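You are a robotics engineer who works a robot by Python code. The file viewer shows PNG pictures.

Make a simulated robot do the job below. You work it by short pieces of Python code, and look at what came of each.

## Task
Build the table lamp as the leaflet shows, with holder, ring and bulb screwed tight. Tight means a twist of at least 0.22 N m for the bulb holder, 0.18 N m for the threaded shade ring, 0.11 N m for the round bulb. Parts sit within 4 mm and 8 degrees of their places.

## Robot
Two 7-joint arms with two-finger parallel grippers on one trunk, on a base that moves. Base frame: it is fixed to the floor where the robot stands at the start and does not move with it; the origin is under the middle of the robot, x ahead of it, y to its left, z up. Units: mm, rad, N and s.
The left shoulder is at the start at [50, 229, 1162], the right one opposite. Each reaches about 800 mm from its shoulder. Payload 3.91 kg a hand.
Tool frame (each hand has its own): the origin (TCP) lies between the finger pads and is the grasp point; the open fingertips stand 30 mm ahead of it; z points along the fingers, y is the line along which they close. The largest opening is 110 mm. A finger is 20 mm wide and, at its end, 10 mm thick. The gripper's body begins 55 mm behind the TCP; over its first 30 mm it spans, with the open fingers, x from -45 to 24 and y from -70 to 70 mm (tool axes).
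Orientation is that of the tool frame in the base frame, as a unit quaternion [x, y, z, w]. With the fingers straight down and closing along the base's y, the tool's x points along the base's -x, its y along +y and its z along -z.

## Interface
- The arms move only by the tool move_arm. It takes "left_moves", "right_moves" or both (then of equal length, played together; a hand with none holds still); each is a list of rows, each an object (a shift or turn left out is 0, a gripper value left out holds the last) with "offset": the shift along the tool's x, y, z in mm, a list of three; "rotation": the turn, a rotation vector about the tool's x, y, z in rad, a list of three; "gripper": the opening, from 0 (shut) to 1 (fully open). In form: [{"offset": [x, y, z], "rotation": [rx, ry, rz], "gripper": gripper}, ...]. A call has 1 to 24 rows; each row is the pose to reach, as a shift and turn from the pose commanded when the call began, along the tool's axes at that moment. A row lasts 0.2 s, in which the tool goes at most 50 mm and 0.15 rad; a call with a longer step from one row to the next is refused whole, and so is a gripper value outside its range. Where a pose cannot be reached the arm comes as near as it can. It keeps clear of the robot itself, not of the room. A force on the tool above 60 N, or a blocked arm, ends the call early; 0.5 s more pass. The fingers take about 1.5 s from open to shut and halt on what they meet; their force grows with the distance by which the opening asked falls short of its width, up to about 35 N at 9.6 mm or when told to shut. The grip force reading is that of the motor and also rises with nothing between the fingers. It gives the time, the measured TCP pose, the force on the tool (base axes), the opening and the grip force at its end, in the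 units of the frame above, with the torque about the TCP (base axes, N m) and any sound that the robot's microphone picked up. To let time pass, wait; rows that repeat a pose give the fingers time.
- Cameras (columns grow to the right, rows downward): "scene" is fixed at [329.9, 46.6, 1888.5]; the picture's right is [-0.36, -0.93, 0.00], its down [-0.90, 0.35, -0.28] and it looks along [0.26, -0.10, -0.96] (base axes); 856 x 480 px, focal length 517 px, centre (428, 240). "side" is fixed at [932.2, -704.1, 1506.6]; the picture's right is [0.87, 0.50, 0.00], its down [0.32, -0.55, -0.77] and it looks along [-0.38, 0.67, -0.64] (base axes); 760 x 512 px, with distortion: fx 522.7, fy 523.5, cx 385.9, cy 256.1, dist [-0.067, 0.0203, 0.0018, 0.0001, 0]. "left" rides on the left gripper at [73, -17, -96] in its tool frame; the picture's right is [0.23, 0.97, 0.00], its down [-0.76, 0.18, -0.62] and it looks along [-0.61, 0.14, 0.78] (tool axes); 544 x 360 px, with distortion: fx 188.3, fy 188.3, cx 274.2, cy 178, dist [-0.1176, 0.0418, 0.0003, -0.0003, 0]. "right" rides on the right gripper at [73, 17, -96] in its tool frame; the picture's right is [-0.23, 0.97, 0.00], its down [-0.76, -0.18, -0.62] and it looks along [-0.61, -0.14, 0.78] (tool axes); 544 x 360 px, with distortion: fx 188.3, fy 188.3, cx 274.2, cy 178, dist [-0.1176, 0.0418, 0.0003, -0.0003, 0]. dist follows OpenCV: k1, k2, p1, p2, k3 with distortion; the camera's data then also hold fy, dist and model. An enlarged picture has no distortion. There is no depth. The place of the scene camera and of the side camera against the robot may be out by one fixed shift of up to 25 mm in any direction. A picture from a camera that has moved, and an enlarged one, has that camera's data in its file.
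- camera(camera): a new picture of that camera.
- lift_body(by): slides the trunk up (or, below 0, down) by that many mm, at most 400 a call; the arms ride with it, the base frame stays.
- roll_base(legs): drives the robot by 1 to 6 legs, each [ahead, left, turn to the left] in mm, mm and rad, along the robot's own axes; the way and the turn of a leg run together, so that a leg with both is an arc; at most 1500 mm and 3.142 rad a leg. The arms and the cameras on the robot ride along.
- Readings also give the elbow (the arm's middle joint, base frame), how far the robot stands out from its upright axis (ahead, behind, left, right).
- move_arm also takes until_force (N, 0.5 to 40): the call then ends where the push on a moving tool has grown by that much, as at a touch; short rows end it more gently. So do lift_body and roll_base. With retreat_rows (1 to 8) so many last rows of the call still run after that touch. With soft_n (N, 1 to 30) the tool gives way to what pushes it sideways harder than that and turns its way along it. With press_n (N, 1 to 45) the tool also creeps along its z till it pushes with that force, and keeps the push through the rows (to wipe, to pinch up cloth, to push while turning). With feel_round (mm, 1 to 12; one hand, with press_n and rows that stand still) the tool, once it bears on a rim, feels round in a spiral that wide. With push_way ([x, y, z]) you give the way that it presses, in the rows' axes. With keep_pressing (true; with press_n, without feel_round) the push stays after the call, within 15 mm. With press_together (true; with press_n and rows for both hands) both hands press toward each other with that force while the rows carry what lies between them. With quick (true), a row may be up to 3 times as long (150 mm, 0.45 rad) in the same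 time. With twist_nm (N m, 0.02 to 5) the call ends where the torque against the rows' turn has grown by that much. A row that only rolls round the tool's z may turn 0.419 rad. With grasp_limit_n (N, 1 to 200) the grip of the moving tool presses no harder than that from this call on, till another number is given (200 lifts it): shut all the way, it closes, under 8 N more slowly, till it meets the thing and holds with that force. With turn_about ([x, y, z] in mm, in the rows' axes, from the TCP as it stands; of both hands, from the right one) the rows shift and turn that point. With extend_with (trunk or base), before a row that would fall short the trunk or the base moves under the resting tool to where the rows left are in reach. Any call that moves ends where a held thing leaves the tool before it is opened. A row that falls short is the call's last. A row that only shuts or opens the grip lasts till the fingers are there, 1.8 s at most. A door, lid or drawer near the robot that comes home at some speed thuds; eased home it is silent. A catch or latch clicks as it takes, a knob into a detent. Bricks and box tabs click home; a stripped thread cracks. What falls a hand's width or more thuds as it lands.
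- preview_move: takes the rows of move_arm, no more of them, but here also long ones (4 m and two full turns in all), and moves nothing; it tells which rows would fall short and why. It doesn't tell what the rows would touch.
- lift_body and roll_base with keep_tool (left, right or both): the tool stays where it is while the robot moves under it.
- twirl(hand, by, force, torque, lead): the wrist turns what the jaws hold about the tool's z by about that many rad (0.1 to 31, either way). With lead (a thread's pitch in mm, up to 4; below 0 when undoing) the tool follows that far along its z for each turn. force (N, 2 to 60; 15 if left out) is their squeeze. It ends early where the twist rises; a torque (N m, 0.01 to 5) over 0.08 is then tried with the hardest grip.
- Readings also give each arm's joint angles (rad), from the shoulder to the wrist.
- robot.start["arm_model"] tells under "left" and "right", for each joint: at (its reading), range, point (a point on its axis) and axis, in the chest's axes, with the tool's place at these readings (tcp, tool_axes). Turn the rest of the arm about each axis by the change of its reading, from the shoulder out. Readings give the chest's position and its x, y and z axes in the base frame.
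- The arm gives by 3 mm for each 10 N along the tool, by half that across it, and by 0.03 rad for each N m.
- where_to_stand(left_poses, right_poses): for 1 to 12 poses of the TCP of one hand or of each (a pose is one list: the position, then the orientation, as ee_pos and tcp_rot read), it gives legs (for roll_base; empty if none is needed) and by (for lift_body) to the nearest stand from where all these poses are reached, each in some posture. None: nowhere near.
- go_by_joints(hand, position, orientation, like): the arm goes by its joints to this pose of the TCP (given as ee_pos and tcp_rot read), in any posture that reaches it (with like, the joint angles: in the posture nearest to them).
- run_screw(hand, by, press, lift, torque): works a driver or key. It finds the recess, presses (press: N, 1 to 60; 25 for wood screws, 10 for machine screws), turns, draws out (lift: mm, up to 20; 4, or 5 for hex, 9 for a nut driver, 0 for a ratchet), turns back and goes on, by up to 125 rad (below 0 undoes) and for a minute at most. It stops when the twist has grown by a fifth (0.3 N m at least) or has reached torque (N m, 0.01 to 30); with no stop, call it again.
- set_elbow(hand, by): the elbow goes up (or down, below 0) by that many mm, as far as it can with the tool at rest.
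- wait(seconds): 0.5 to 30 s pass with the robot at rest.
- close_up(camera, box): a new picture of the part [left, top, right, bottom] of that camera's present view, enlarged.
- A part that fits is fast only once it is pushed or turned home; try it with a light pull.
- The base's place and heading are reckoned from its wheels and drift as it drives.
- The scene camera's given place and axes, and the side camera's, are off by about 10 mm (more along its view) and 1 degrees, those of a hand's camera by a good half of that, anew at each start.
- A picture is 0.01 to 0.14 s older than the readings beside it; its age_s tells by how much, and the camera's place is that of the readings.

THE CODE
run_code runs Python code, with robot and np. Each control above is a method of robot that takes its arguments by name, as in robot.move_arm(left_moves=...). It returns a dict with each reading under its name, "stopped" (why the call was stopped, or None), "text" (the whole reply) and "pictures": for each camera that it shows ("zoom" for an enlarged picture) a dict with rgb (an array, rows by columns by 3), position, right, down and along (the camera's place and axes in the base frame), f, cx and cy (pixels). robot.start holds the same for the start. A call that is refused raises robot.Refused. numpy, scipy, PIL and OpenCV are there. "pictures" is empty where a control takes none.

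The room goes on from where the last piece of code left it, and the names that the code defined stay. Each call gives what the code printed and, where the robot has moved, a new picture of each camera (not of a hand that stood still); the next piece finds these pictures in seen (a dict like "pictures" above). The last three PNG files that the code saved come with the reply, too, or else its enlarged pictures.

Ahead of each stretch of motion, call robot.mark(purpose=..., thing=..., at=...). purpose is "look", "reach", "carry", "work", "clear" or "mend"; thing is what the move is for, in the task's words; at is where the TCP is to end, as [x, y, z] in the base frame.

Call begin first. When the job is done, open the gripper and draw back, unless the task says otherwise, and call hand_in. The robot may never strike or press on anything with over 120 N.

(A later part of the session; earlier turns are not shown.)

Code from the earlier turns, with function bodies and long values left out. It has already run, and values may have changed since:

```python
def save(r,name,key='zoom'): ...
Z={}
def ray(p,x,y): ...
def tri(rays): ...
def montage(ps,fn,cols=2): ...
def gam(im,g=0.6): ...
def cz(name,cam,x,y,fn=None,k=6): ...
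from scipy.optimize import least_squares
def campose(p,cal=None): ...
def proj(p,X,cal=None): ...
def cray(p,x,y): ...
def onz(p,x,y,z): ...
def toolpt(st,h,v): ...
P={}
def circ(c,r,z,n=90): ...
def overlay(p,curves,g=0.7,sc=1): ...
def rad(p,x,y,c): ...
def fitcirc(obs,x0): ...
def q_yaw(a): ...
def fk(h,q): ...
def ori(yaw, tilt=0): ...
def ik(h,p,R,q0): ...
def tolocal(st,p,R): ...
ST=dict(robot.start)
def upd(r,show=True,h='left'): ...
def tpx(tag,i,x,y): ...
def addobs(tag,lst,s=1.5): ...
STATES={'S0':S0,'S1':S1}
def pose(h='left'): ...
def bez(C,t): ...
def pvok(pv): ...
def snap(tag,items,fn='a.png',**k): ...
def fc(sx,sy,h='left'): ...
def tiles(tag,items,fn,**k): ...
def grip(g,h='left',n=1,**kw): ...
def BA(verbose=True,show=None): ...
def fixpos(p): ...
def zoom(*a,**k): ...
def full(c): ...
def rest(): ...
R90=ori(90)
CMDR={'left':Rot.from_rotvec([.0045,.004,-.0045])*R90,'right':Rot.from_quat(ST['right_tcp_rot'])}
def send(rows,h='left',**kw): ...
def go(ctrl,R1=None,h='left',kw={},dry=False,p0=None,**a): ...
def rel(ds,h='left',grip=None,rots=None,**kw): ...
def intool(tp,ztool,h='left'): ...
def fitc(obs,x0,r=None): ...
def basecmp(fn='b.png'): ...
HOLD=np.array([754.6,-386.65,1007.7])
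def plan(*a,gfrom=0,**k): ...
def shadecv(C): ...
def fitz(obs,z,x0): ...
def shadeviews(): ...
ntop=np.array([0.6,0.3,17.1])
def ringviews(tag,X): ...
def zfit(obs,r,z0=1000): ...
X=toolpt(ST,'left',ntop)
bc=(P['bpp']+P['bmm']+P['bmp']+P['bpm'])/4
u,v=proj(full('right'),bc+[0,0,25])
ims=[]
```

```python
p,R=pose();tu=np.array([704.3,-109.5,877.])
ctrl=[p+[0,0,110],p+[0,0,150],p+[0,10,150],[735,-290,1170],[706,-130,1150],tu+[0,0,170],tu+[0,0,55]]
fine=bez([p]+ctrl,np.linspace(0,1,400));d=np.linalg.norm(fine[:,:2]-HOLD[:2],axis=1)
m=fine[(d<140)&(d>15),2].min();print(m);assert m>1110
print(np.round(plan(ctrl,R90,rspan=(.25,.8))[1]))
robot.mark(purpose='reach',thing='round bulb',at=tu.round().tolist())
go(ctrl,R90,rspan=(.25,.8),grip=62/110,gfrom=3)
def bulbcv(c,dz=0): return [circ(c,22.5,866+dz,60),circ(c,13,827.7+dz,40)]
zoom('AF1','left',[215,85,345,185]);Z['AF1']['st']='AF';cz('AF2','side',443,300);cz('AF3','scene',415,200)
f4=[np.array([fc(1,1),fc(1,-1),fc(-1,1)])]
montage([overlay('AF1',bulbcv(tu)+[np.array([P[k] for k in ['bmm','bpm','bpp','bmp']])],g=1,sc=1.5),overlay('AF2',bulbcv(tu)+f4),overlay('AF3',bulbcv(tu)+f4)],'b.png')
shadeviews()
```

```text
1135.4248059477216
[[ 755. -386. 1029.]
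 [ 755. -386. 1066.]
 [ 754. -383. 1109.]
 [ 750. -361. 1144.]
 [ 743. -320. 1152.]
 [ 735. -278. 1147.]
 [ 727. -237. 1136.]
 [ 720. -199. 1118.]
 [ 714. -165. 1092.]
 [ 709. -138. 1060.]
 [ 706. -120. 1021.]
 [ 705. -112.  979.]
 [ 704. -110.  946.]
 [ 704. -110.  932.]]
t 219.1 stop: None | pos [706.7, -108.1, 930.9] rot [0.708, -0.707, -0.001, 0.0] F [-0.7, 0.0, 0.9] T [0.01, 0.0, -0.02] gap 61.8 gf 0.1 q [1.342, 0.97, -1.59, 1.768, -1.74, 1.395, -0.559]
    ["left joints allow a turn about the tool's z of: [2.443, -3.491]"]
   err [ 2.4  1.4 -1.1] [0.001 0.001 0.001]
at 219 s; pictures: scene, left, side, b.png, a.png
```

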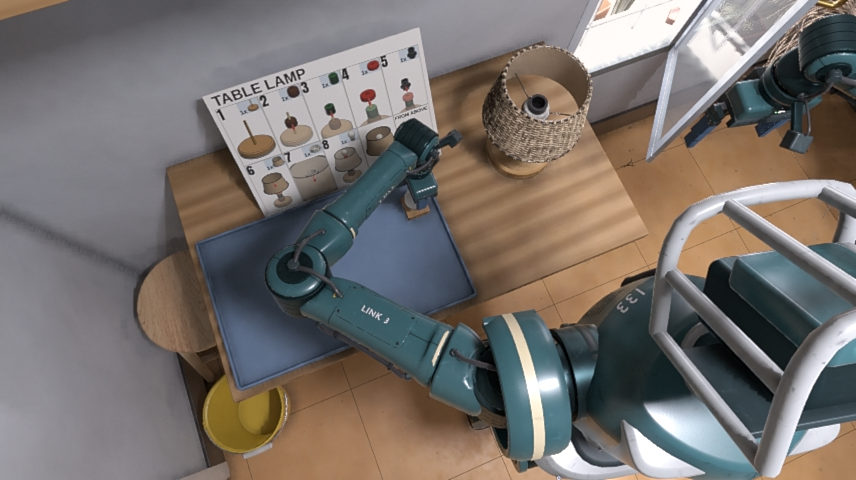

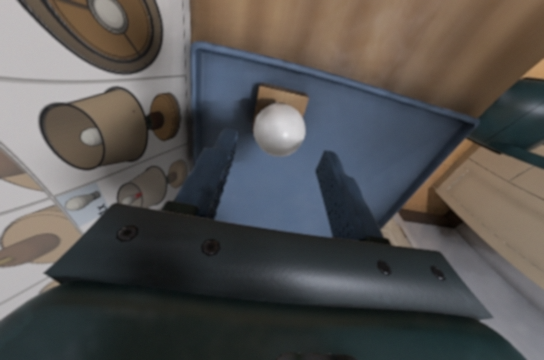

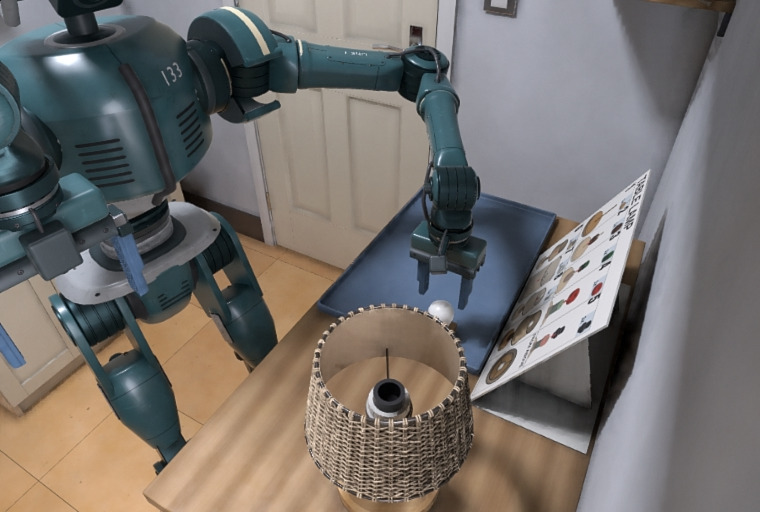

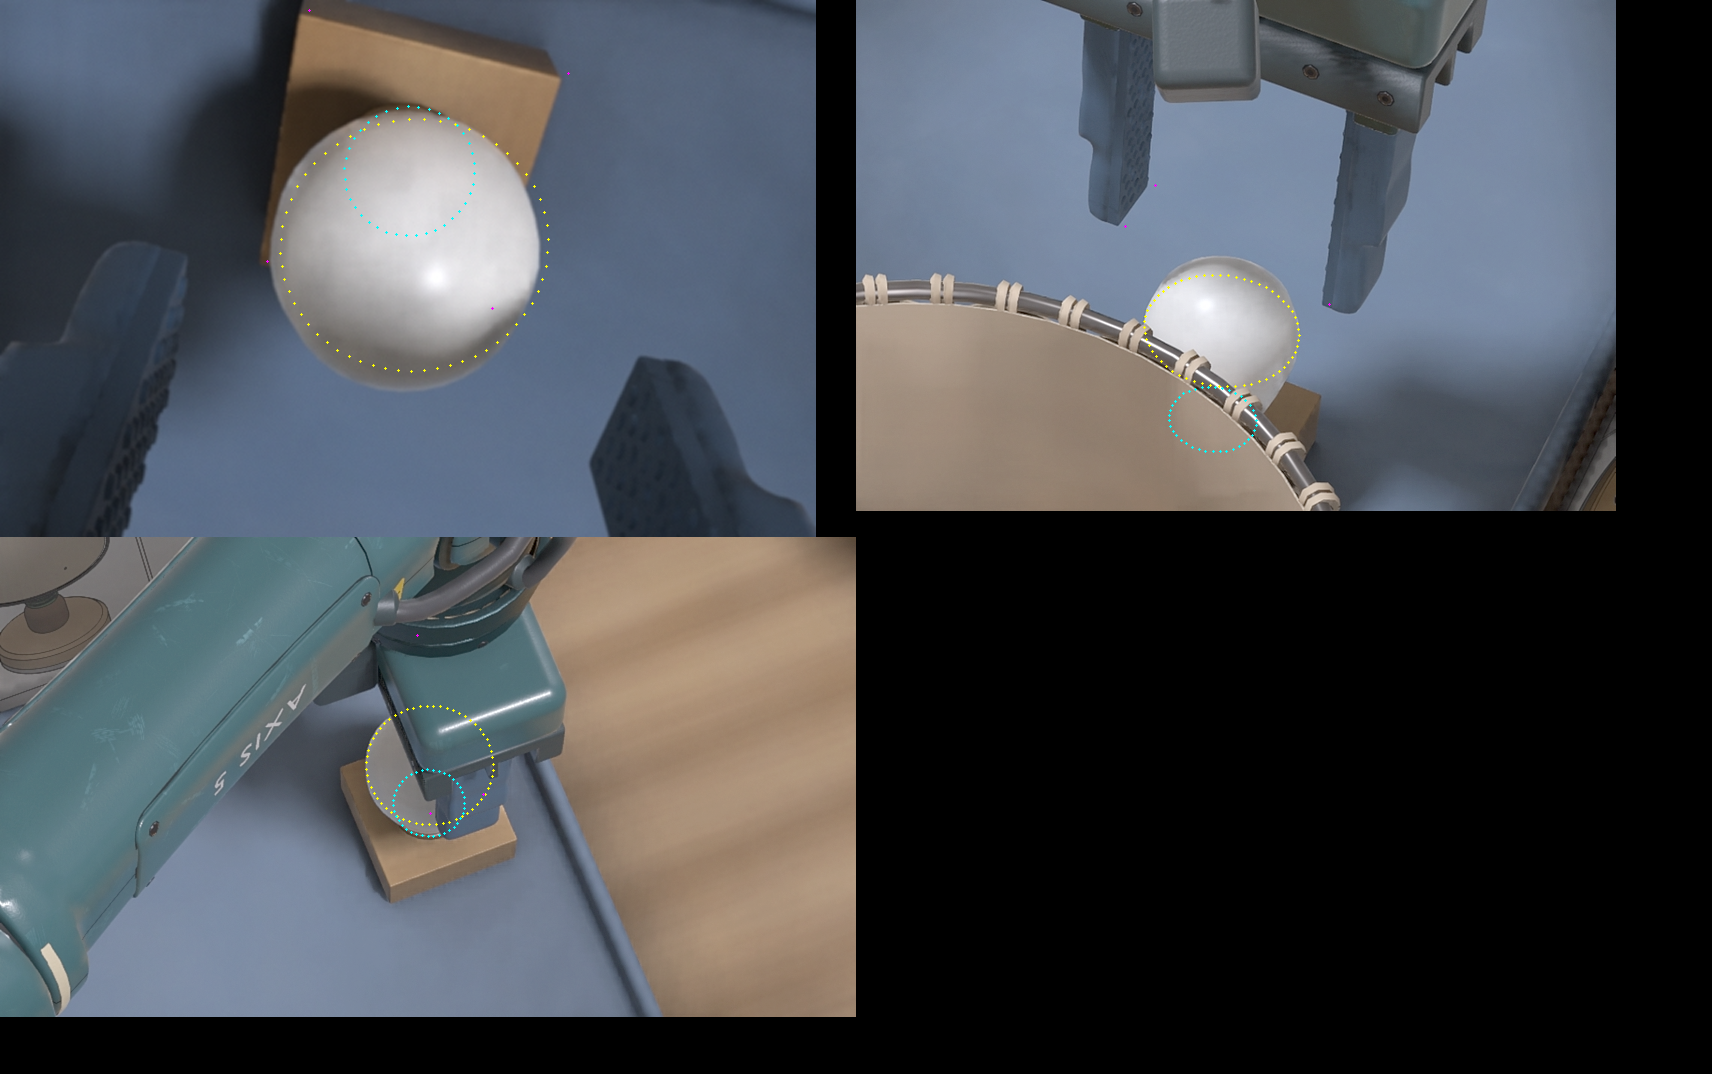

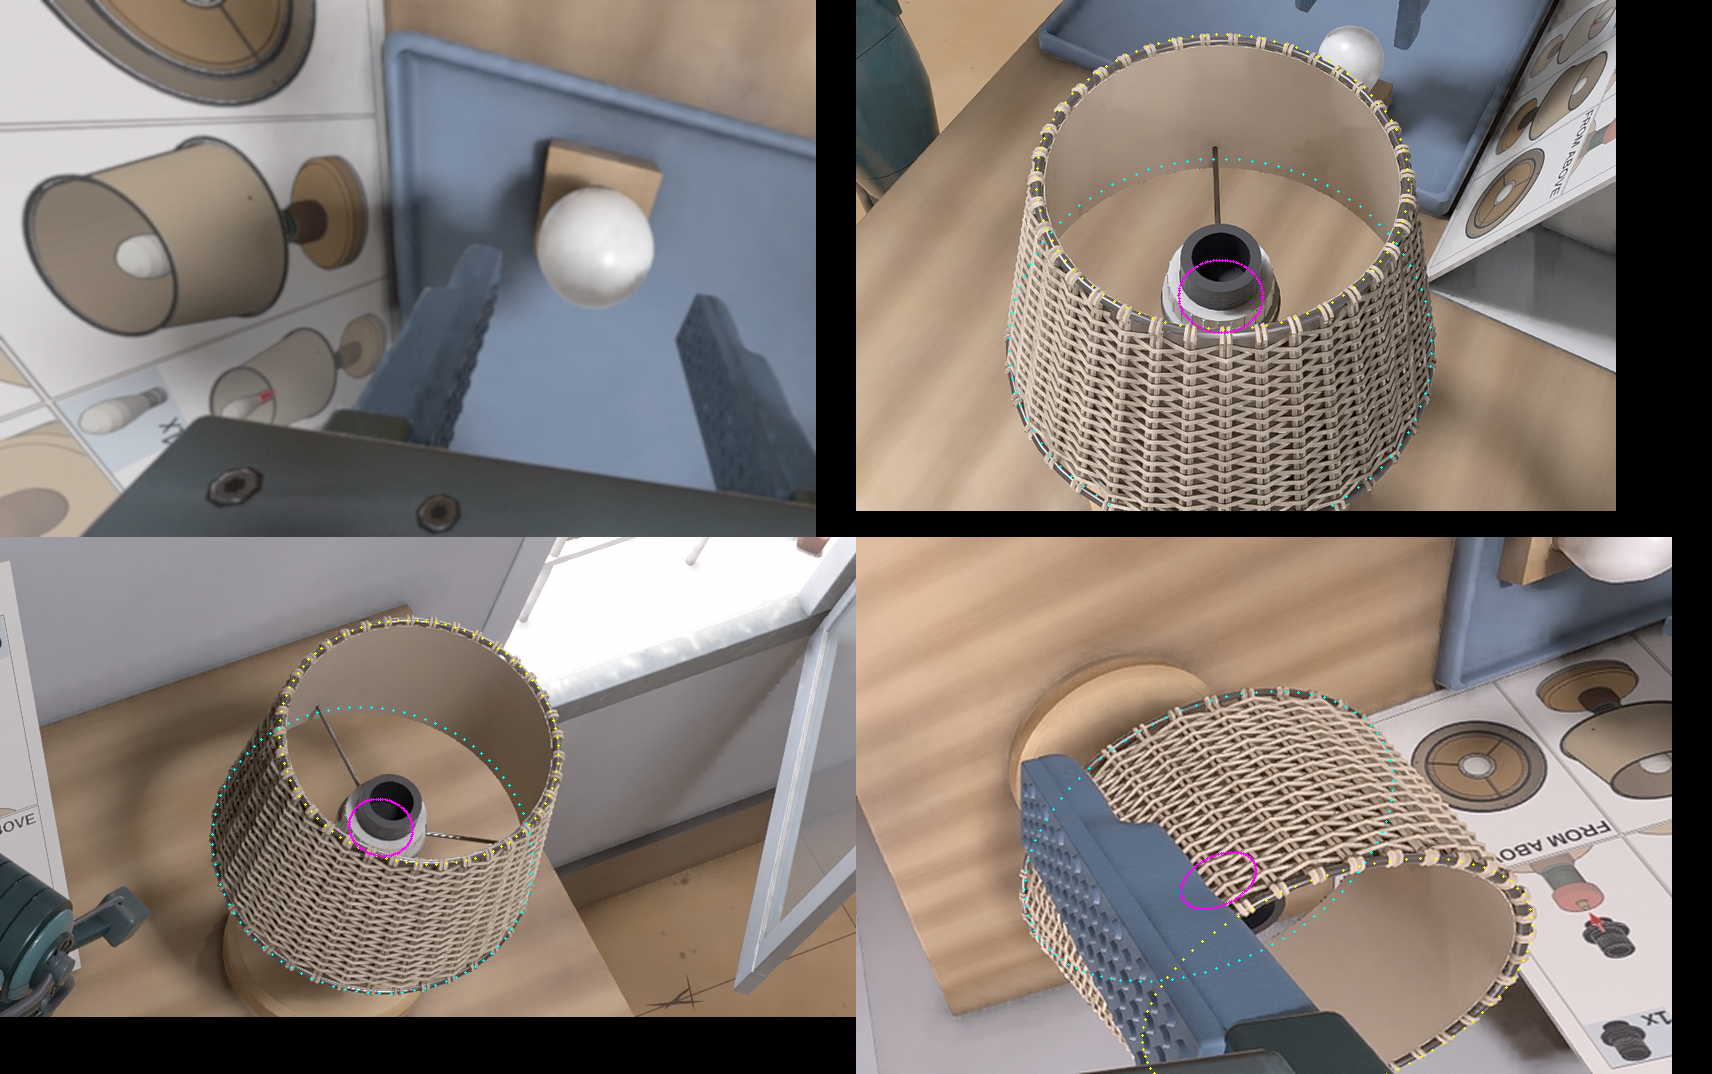

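```python
go([tu+[0,0,35],tu],R90,p0=[704.6,-109.2,931.3],vmax=24)
assert np.linalg.norm(ST['left_force'])<3
grip(0,grasp_limit_n=18)
zoom('AG1','left',[215,105,345,205]);Z['AG1']['st']='AG';cz('AG2','side',443,300);cz('AG3','scene',415,200);cz('AG4','right',u,v)
STATES['AG']=dict(ST)
f4=[np.array([fc(1,1),fc(1,-1),fc(-1,1)])]
montage([overlay('AG1',bulbcv(tu)+[np.array([P[k] for k in ['bmm','bpm','bpp','bmp']])],g=1,sc=1.5),overlay('AG2',bulbcv(tu)+f4),overlay('AG3',bulbcv(tu)+f4),overlay('AG4',bulbcv(tu)+f4,sc=1.5)],'b.png')
```

```text
t 220.3 stop: None | pos [703.1, -108.8, 874.9] rot [0.708, -0.707, 0.0, -0.001] F [0.8, -0.3, 0.4] T [-0.01, -0.05, 0.0] gap 61.8 gf 0.2 q [1.244, 0.934, -1.625, 1.705, -1.813, 1.286, -0.562]
    ["left joints allow a turn about the tool's z of: [2.443, -3.665]"]
   err [-1.2  0.7 -2.1] [ 0.001 -0.001  0.001]
t 221.5 stop: None | pos [703.5, -108.5, 876.9] rot [0.708, -0.707, 0.0, -0.001] F [-0.4, -1.1, 0.1] T [0.0, 0.01, 0.0] gap 42.8 gf 16.4 q [1.244, 0.935, -1.623, 1.707, -1.813, 1.288, -0.562]
    ['left_mean force: [0.1, -0.02, -0.42]', 'right_mean force: [0.24, 0.07, -0.03]', "left joints allow a turn about the tool's z of: [2.443, -3.665]"]
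at 222 s; pictures: scene, left, side, b.png
```

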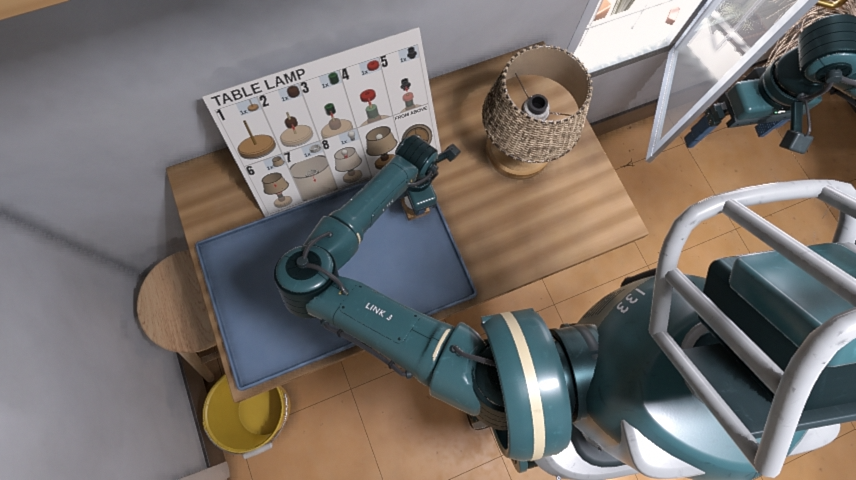

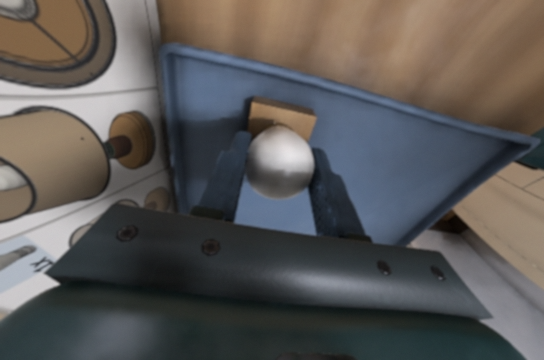

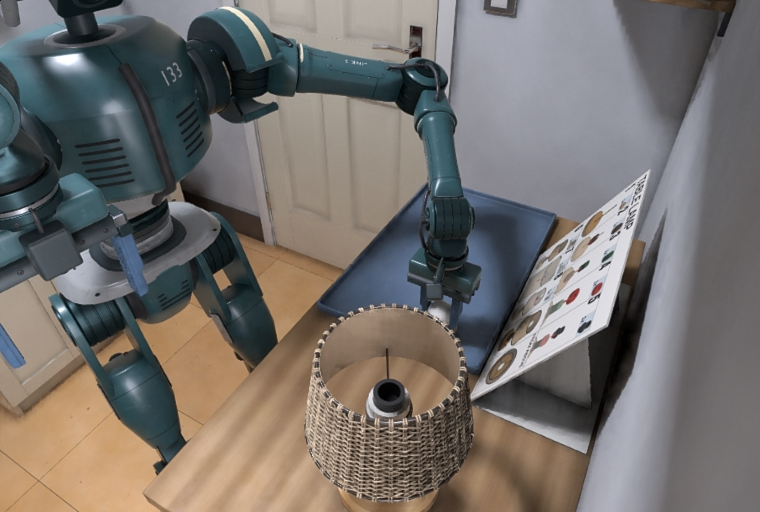

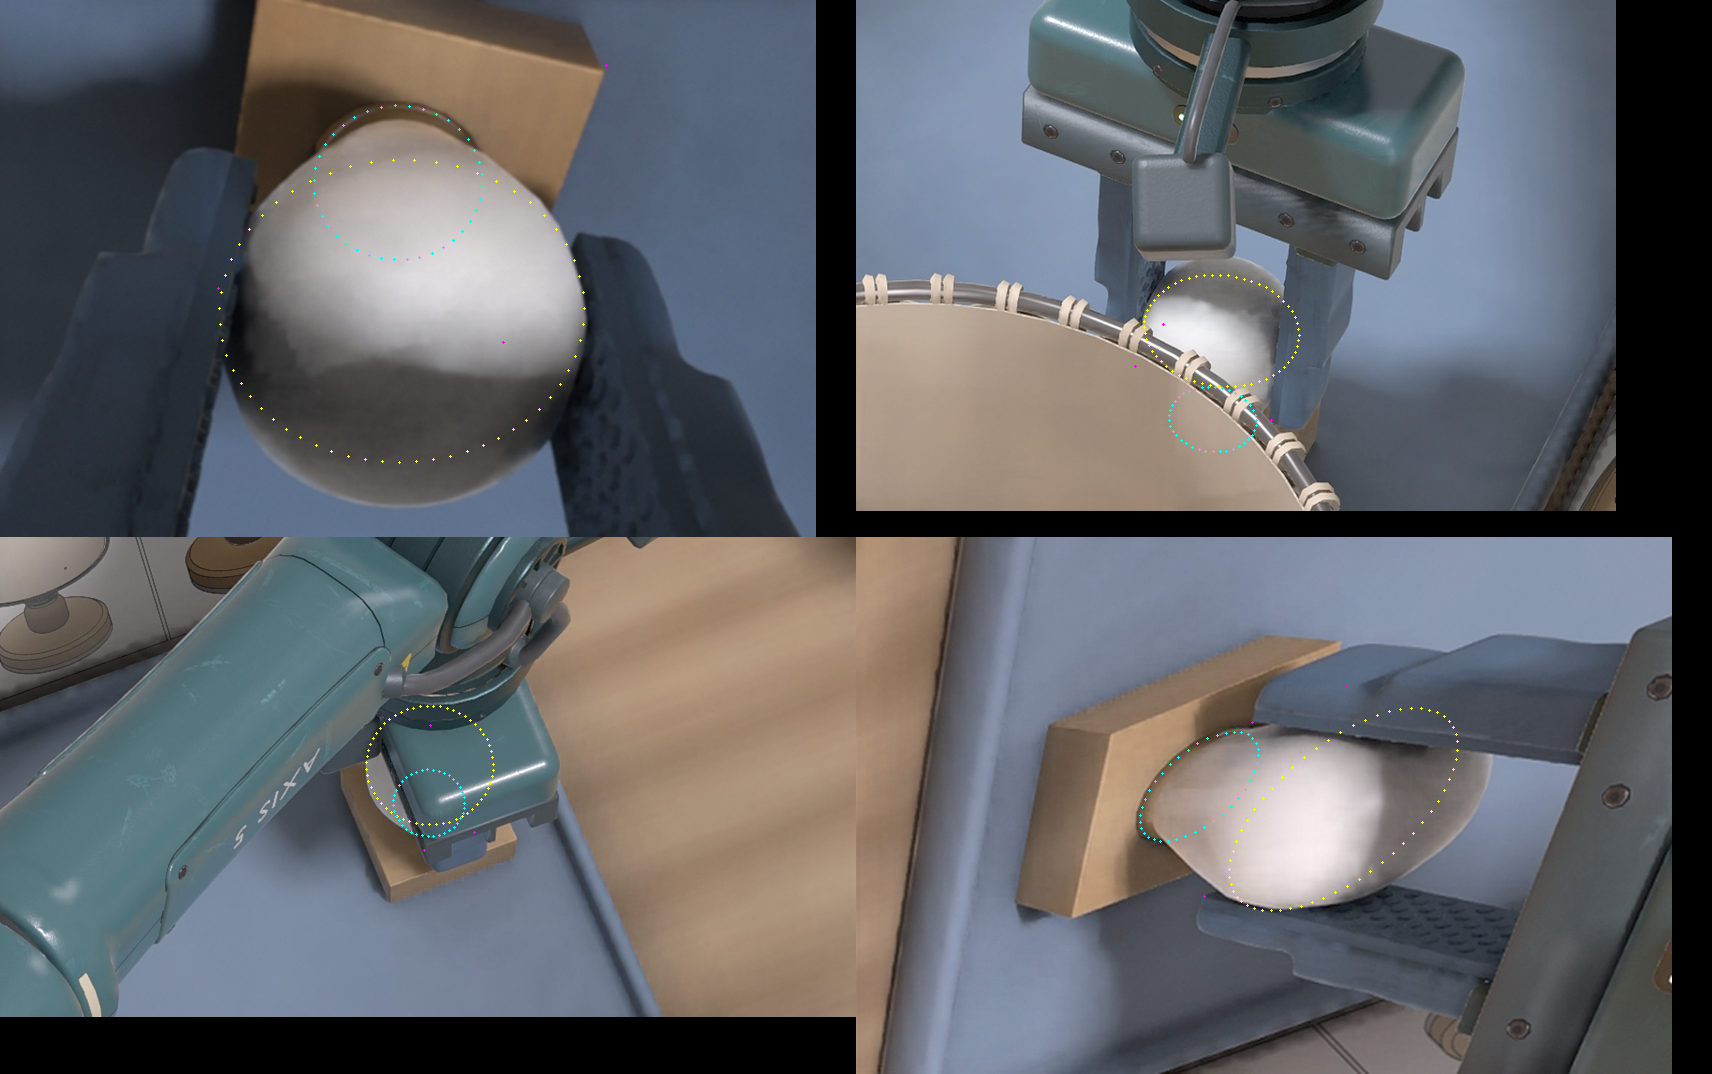

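```python
p=np.array([703.9,-109.3,876.7]);tgt=np.array([HOLD[0],HOLD[1]+0.2,1086.])
R0=CMDR['left'];p1=p+[0,0,32]
ctrl=[p1+[0,0,150],[712,-150,1185],[740,-300,1195],tgt+[0,0,100],tgt+[0,0,65],tgt]
fine=bez([p1]+ctrl,np.linspace(0,1,400));d=np.linalg.norm(fine[:,:2]-HOLD[:2],axis=1)
m=fine[(d<120)&(d>45),2].min();print(m);assert m>1155
_,PP=plan(ctrl,R0,p0R0=(p1,R0),vmax=44)
PP=np.vstack([p+[0,0,4],p+[0,0,16],p1,PP]);print(np.round(PP))
rows=[{'offset':R0.inv().apply(q-p).tolist()} for q in PP]
pv=robot.preview_move(left_moves=rows);assert pvok(pv),pv['text']
robot.mark(purpose='carry',thing='round bulb',at=[755,-386,1062])
send(rows)
p,R=pose();dz=p[2]-876.7
def bulbviews(tag,c,dz):
    STATES[tag]=dict(ST)
    zoom(tag+'1','left',[215,95,345,205]);Z[tag+'1']['st']=tag
    X=np.array([c[0],c[1],830+dz])
    for i,cam in [(2,'side'),(3,'scene'),(4,'right')]: cz(tag+str(i),cam,*proj(full(cam),X))
    cv=bulbcv(c,dz)+[circ(HOLD,18.75,HOLD[2],50)]
    montage([overlay(tag+'1',cv,g=.7,sc=1.5),overlay(tag+'2',cv),overlay(tag+'3',cv),overlay(tag+'4',cv,sc=1.5)],'b.png')
bulbviews('AH',HOLD,dz)
```

```text
1166.5066625101701
[[ 704. -109.  881.]
 [ 704. -109.  893.]
 [ 704. -109.  909.]
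 [ 704. -110.  926.]
 [ 704. -112.  961.]
 [ 706. -118. 1002.]
 [ 708. -130. 1041.]
 [ 711. -148. 1078.]
 [ 716. -173. 1111.]
 [ 722. -203. 1137.]
 [ 728. -239. 1157.]
 [ 735. -278. 1168.]
 [ 743. -319. 1171.]
 [ 750. -358. 1162.]
 [ 754. -383. 1131.]
 [ 755. -386. 1099.]
 [ 755. -386. 1086.]]
t 225.4 stop: None | pos [753.1, -385.1, 1085.3] rot [0.708, -0.707, 0.0, -0.001] F [-0.9, 0.6, -0.3] T [0.02, -0.03, 0.01] gap 42.4 gf 16.5 q [1.677, 0.093, -1.564, 1.018, -1.491, 1.641, -0.445]
    ["left joints allow a turn about the tool's z of: [2.443, -3.491]"]
at 225 s; pictures: scene, left, side, b.png
```

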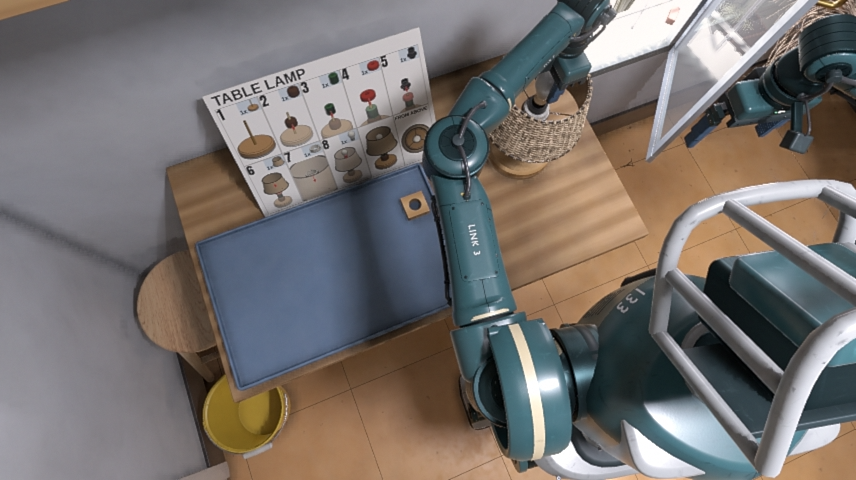

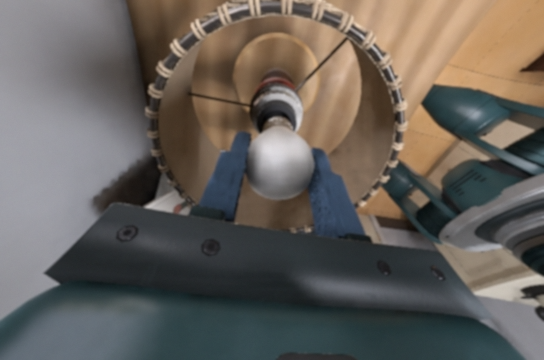

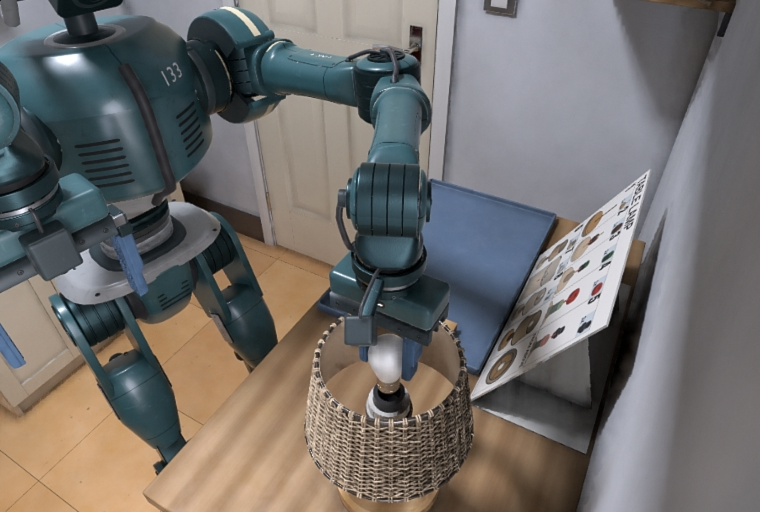

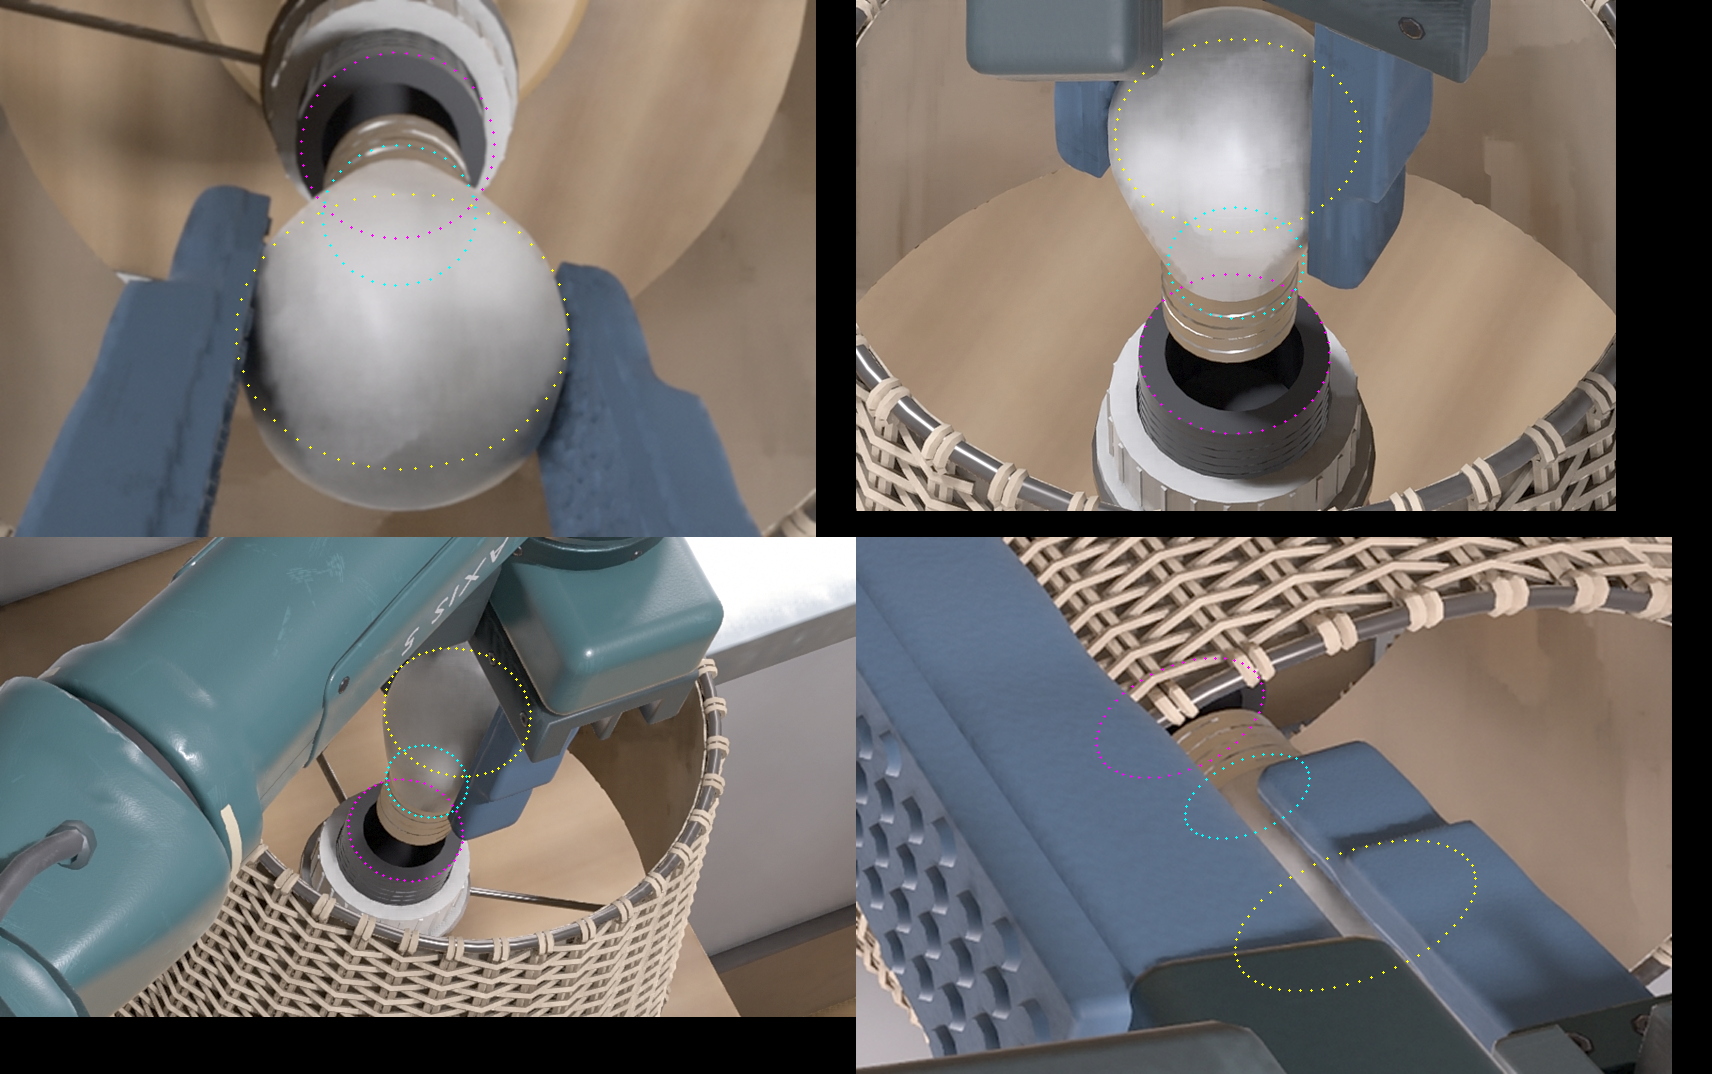

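```python
X=np.array([*HOLD[:2],1025.])
snap('AI',[('left','c',X),('side','c',X),('scene','c',X),('right','c',X)],'a.png',half=100,sc=3,cols=2,g=.8)
```

```text
at 225 s; pictures: a.png
```

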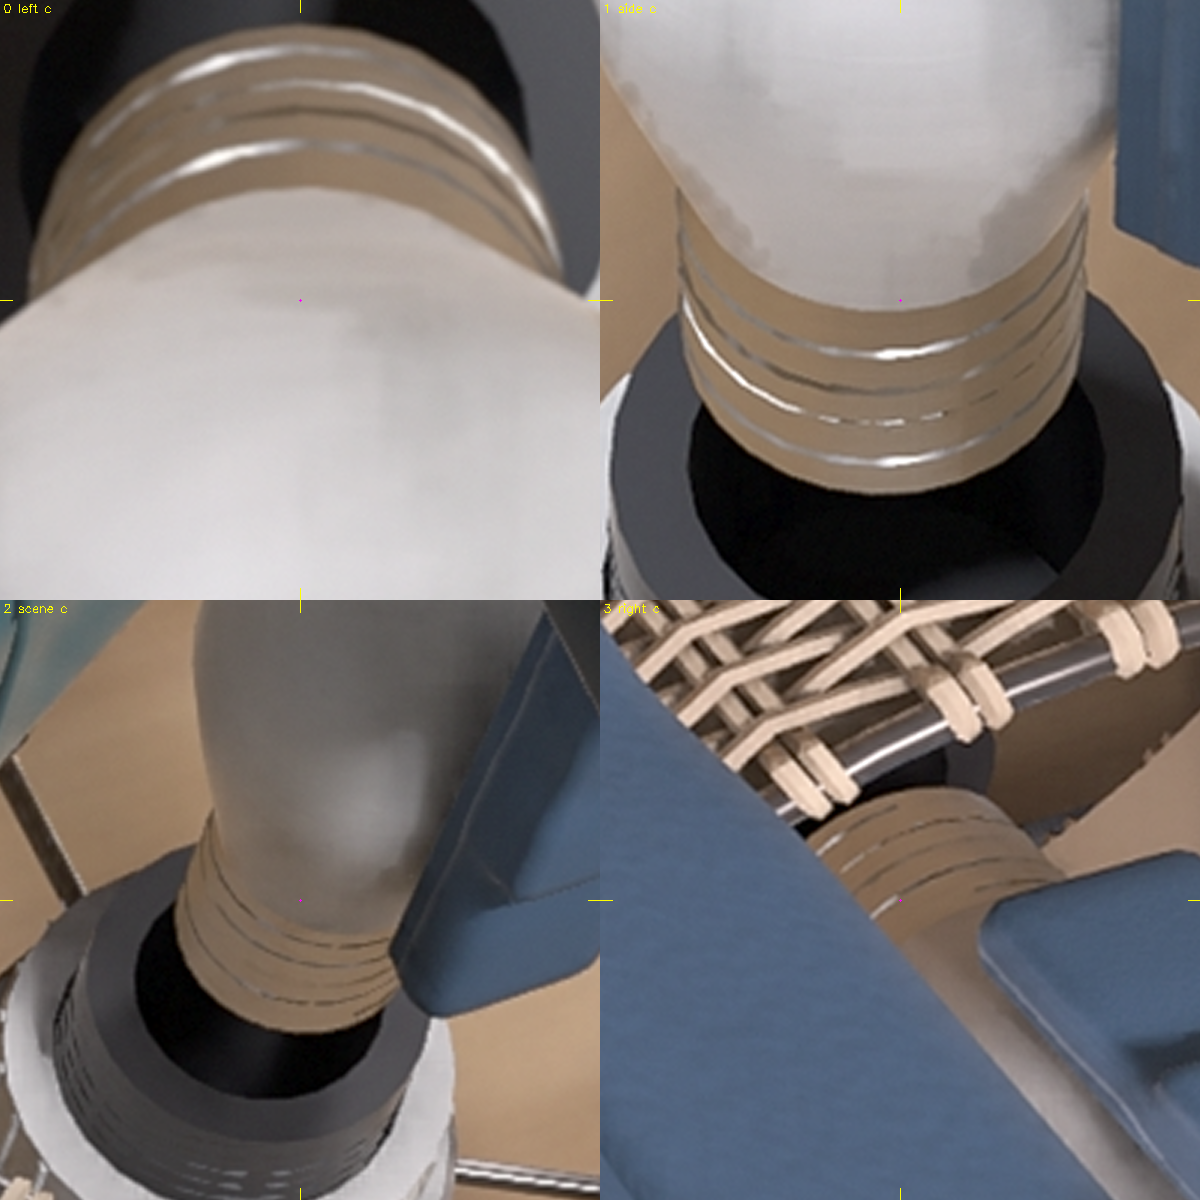

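```python
s_=[tpx('AI',1,*q) for q in [(690,375),(725,430),(800,479),(885,495),(970,478),(1040,427),(1075,370)]]
c_=[tpx('AI',2,*q) for q in [(175,920),(185,965),(225,1008),(300,1033),(360,1022),(395,997)]]
r_=[tpx('AI',3,*q) for q in [(815,830),(870,800),(935,787),(985,800),(1015,825)]]
l_=[tpx('AI',0,*q) for q in [(60,160),(120,85),(200,42),(295,25),(400,45),(470,88),(525,150)]]
a,e=fitc(s_+c_+r_,X);print(a,e)
h,e=fitc([tpx('AI',1,*q) for q in [(688,470),(1104,460),(730,575),(1070,565)]]+[tpx('AI',2,*q) for q in [(135,985),(255,1099),(175,1070),(350,1065),(155,922)]]+[tpx('AI',3,946,765)],HOLD);print(h,e)
al,e=fitz(l_,a[2],X);hl,e2=fitz([tpx('AI',0,*q) for q in [(20,160),(38,70),(90,5),(450,5),(505,65),(524,125),(28,225)]],HOLD[2],X);print(al,e,hl,e2)
print(h[:2]-a[:2],hl[:2]-al[:2])
```

```text
[ 753.327 -386.578 1021.991   13.298] [-0.1  0.   0.1  0.2  0.1 -0.2 -0.3 -0.1  0.2 -0.  -0.2 -0.2 -0.2  0.1
  0.1  0.  -0.3  0.6]
[ 754.57  -386.43  1007.328   13.729] [ 0.2 -0.2  0.4 -0.  -0.1 -0.2  0.3 -0.7 -0.1  0.3]
[ 754.76  -385.972   13.187] [-0.   0.1 -0.  -0.   0.  -0.   0. ] [ 755.538 -385.029   13.56 ] [-0.   0.2 -0.  -0.3  0.2  0.1 -0.2]
[1.243 0.148] [0.778 0.943]
at 225 s; pictures: none, as the robot has not moved
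```

```python
dx,dy=0.8,0.3
rel([[dx,dy,-z] for z in (3,7,10,12,14,16,18,20,22,24,26,28,30,32,34)],until_force=3.5)
p,R=pose();dz=p[2]-876.7;print('cap bottom',1022+p[2]-1085.3)
bulbviews('AJ',HOLD,dz)
```

```text
t 227.4 stop: stopped in row 8 (left hand): the force on the tool changed by as much as was asked; the commanded pose now lies on the row's line, as far along as the tool got | pos [754.3, -385.6, 1073.0] rot [0.708, -0.707, -0.002, 0.001] F [-2.4, 0.8, 0.7] T [-0.04, 0.04, 0.01] gap 42.4 gf 16.3 q [1.656, 0.091, -1.573, 1.011, -1.501, 1.621, -0.452]
    ["left joints allow a turn about the tool's z of: [2.443, -3.491]", "stopped in row 8 (left hand): the force on the tool changed by as much as was asked; the commanded pose now lies on the row's line, as far along as the tool got"]
cap bottom 1009.7
at 227 s; pictures: scene, left, side, b.png
```

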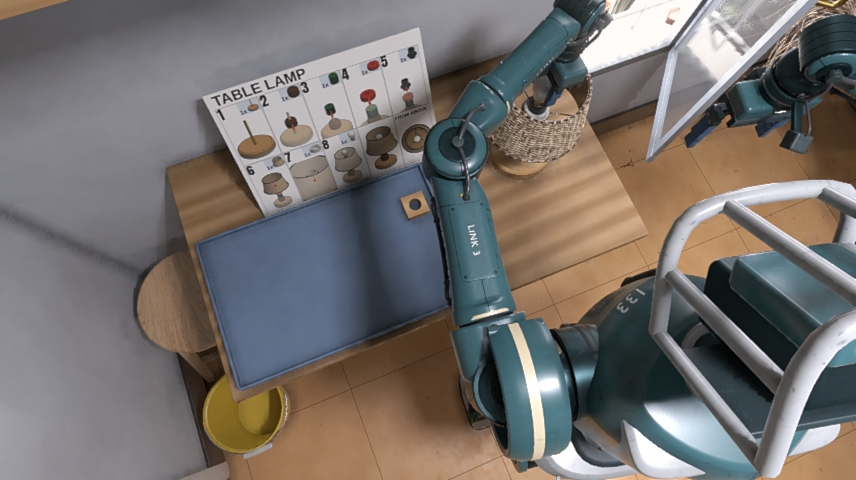

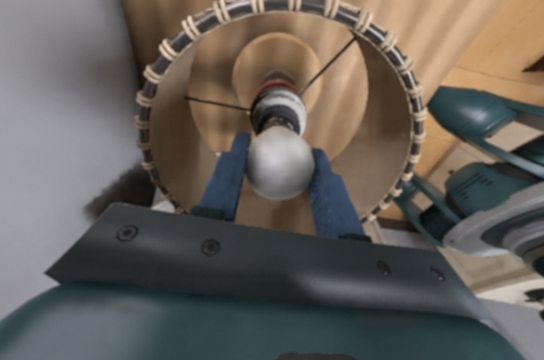

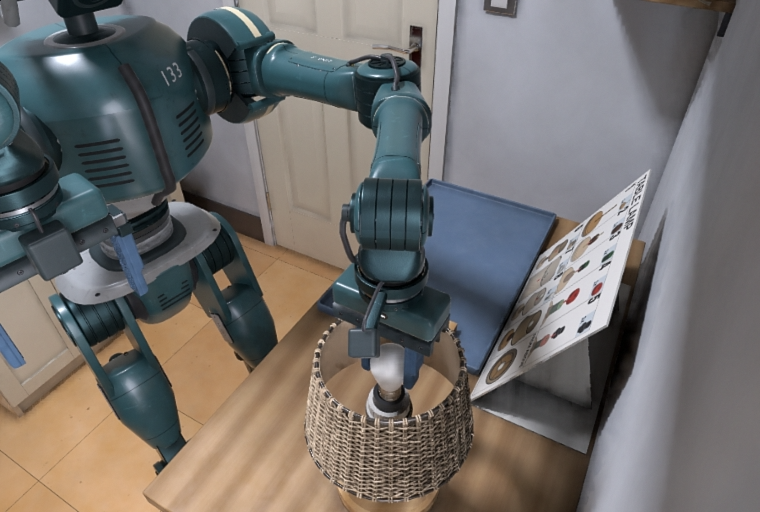

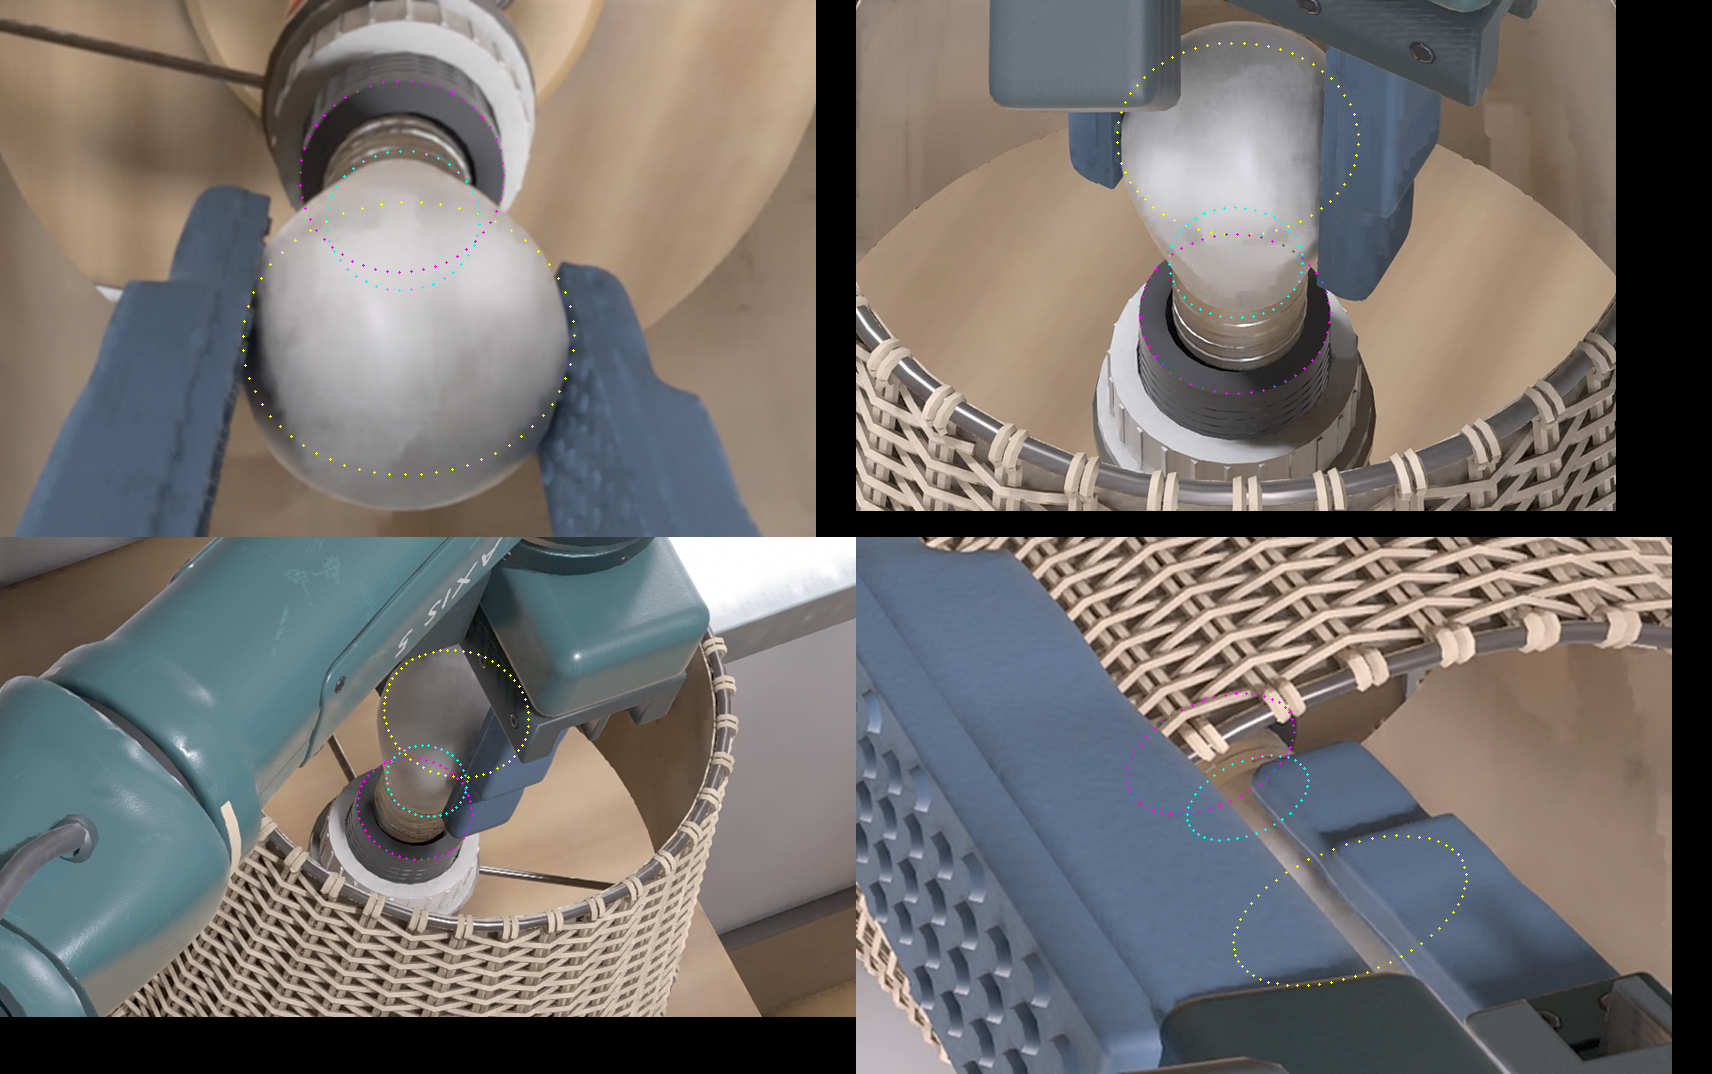

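```python
X=np.array([*HOLD[:2],1008.])
snap('AK',[('left','c',X),('side','c',X),('scene','c',X),('right','c',X)],'a.png',half=100,sc=3,cols=2,g=.6)
```

```text
at 227 s; pictures: a.png
```

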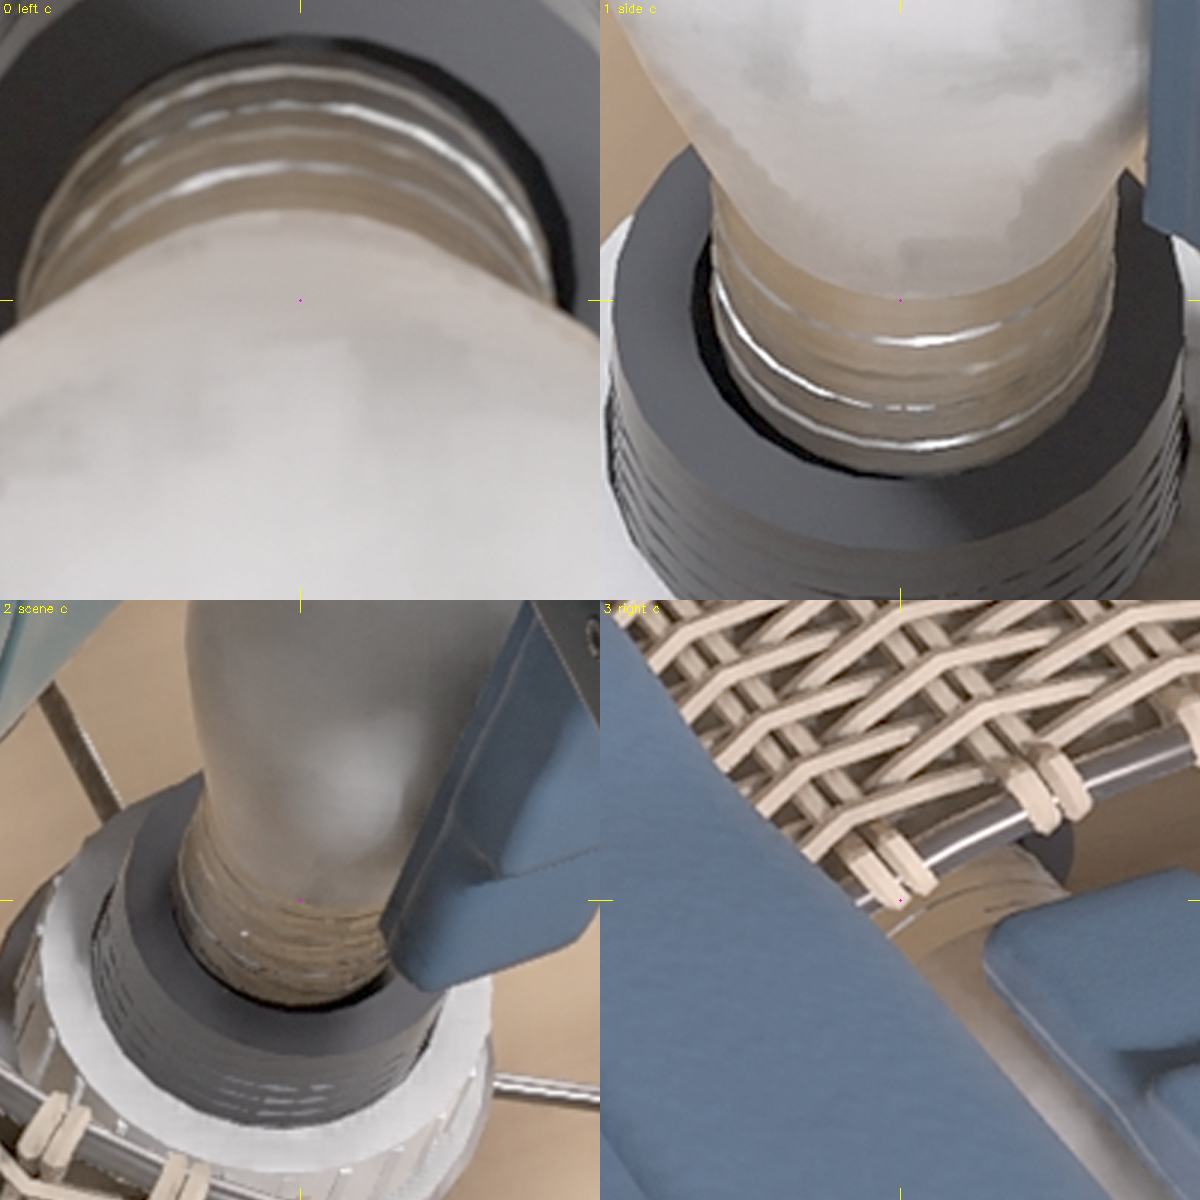

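```python
dx,dy=-1.0,-0.1
rel([[dx,dy,-z] for z in (-0.5,0.5,2,4,6,8,10,12,14,16,18,20)],until_force=4)
p,R=pose();dz=p[2]-876.7;print('cap bottom',1007.7+p[2]-1071.8)
bulbviews('AL',HOLD,dz)
```

```text
t 229.4 stop: stopped in row 8 (left hand): the force on the tool changed by as much as was asked; the commanded pose now lies on the row's line, as far along as the tool got | pos [754.6, -385.8, 1063.7] rot [0.708, -0.706, -0.001, 0.0] F [0.5, 0.7, 0.6] T [0.03, 0.0, -0.04] gap 42.4 gf 15.5 q [1.642, 0.093, -1.58, 1.019, -1.51, 1.607, -0.445]
    ["left joints allow a turn about the tool's z of: [2.443, -3.491]", "stopped in row 8 (left hand): the force on the tool changed by as much as was asked; the commanded pose now lies on the row's line, as far along as the tool got"]
cap bottom 999.6000000000001
at 229 s; pictures: scene, left, side, b.png
```

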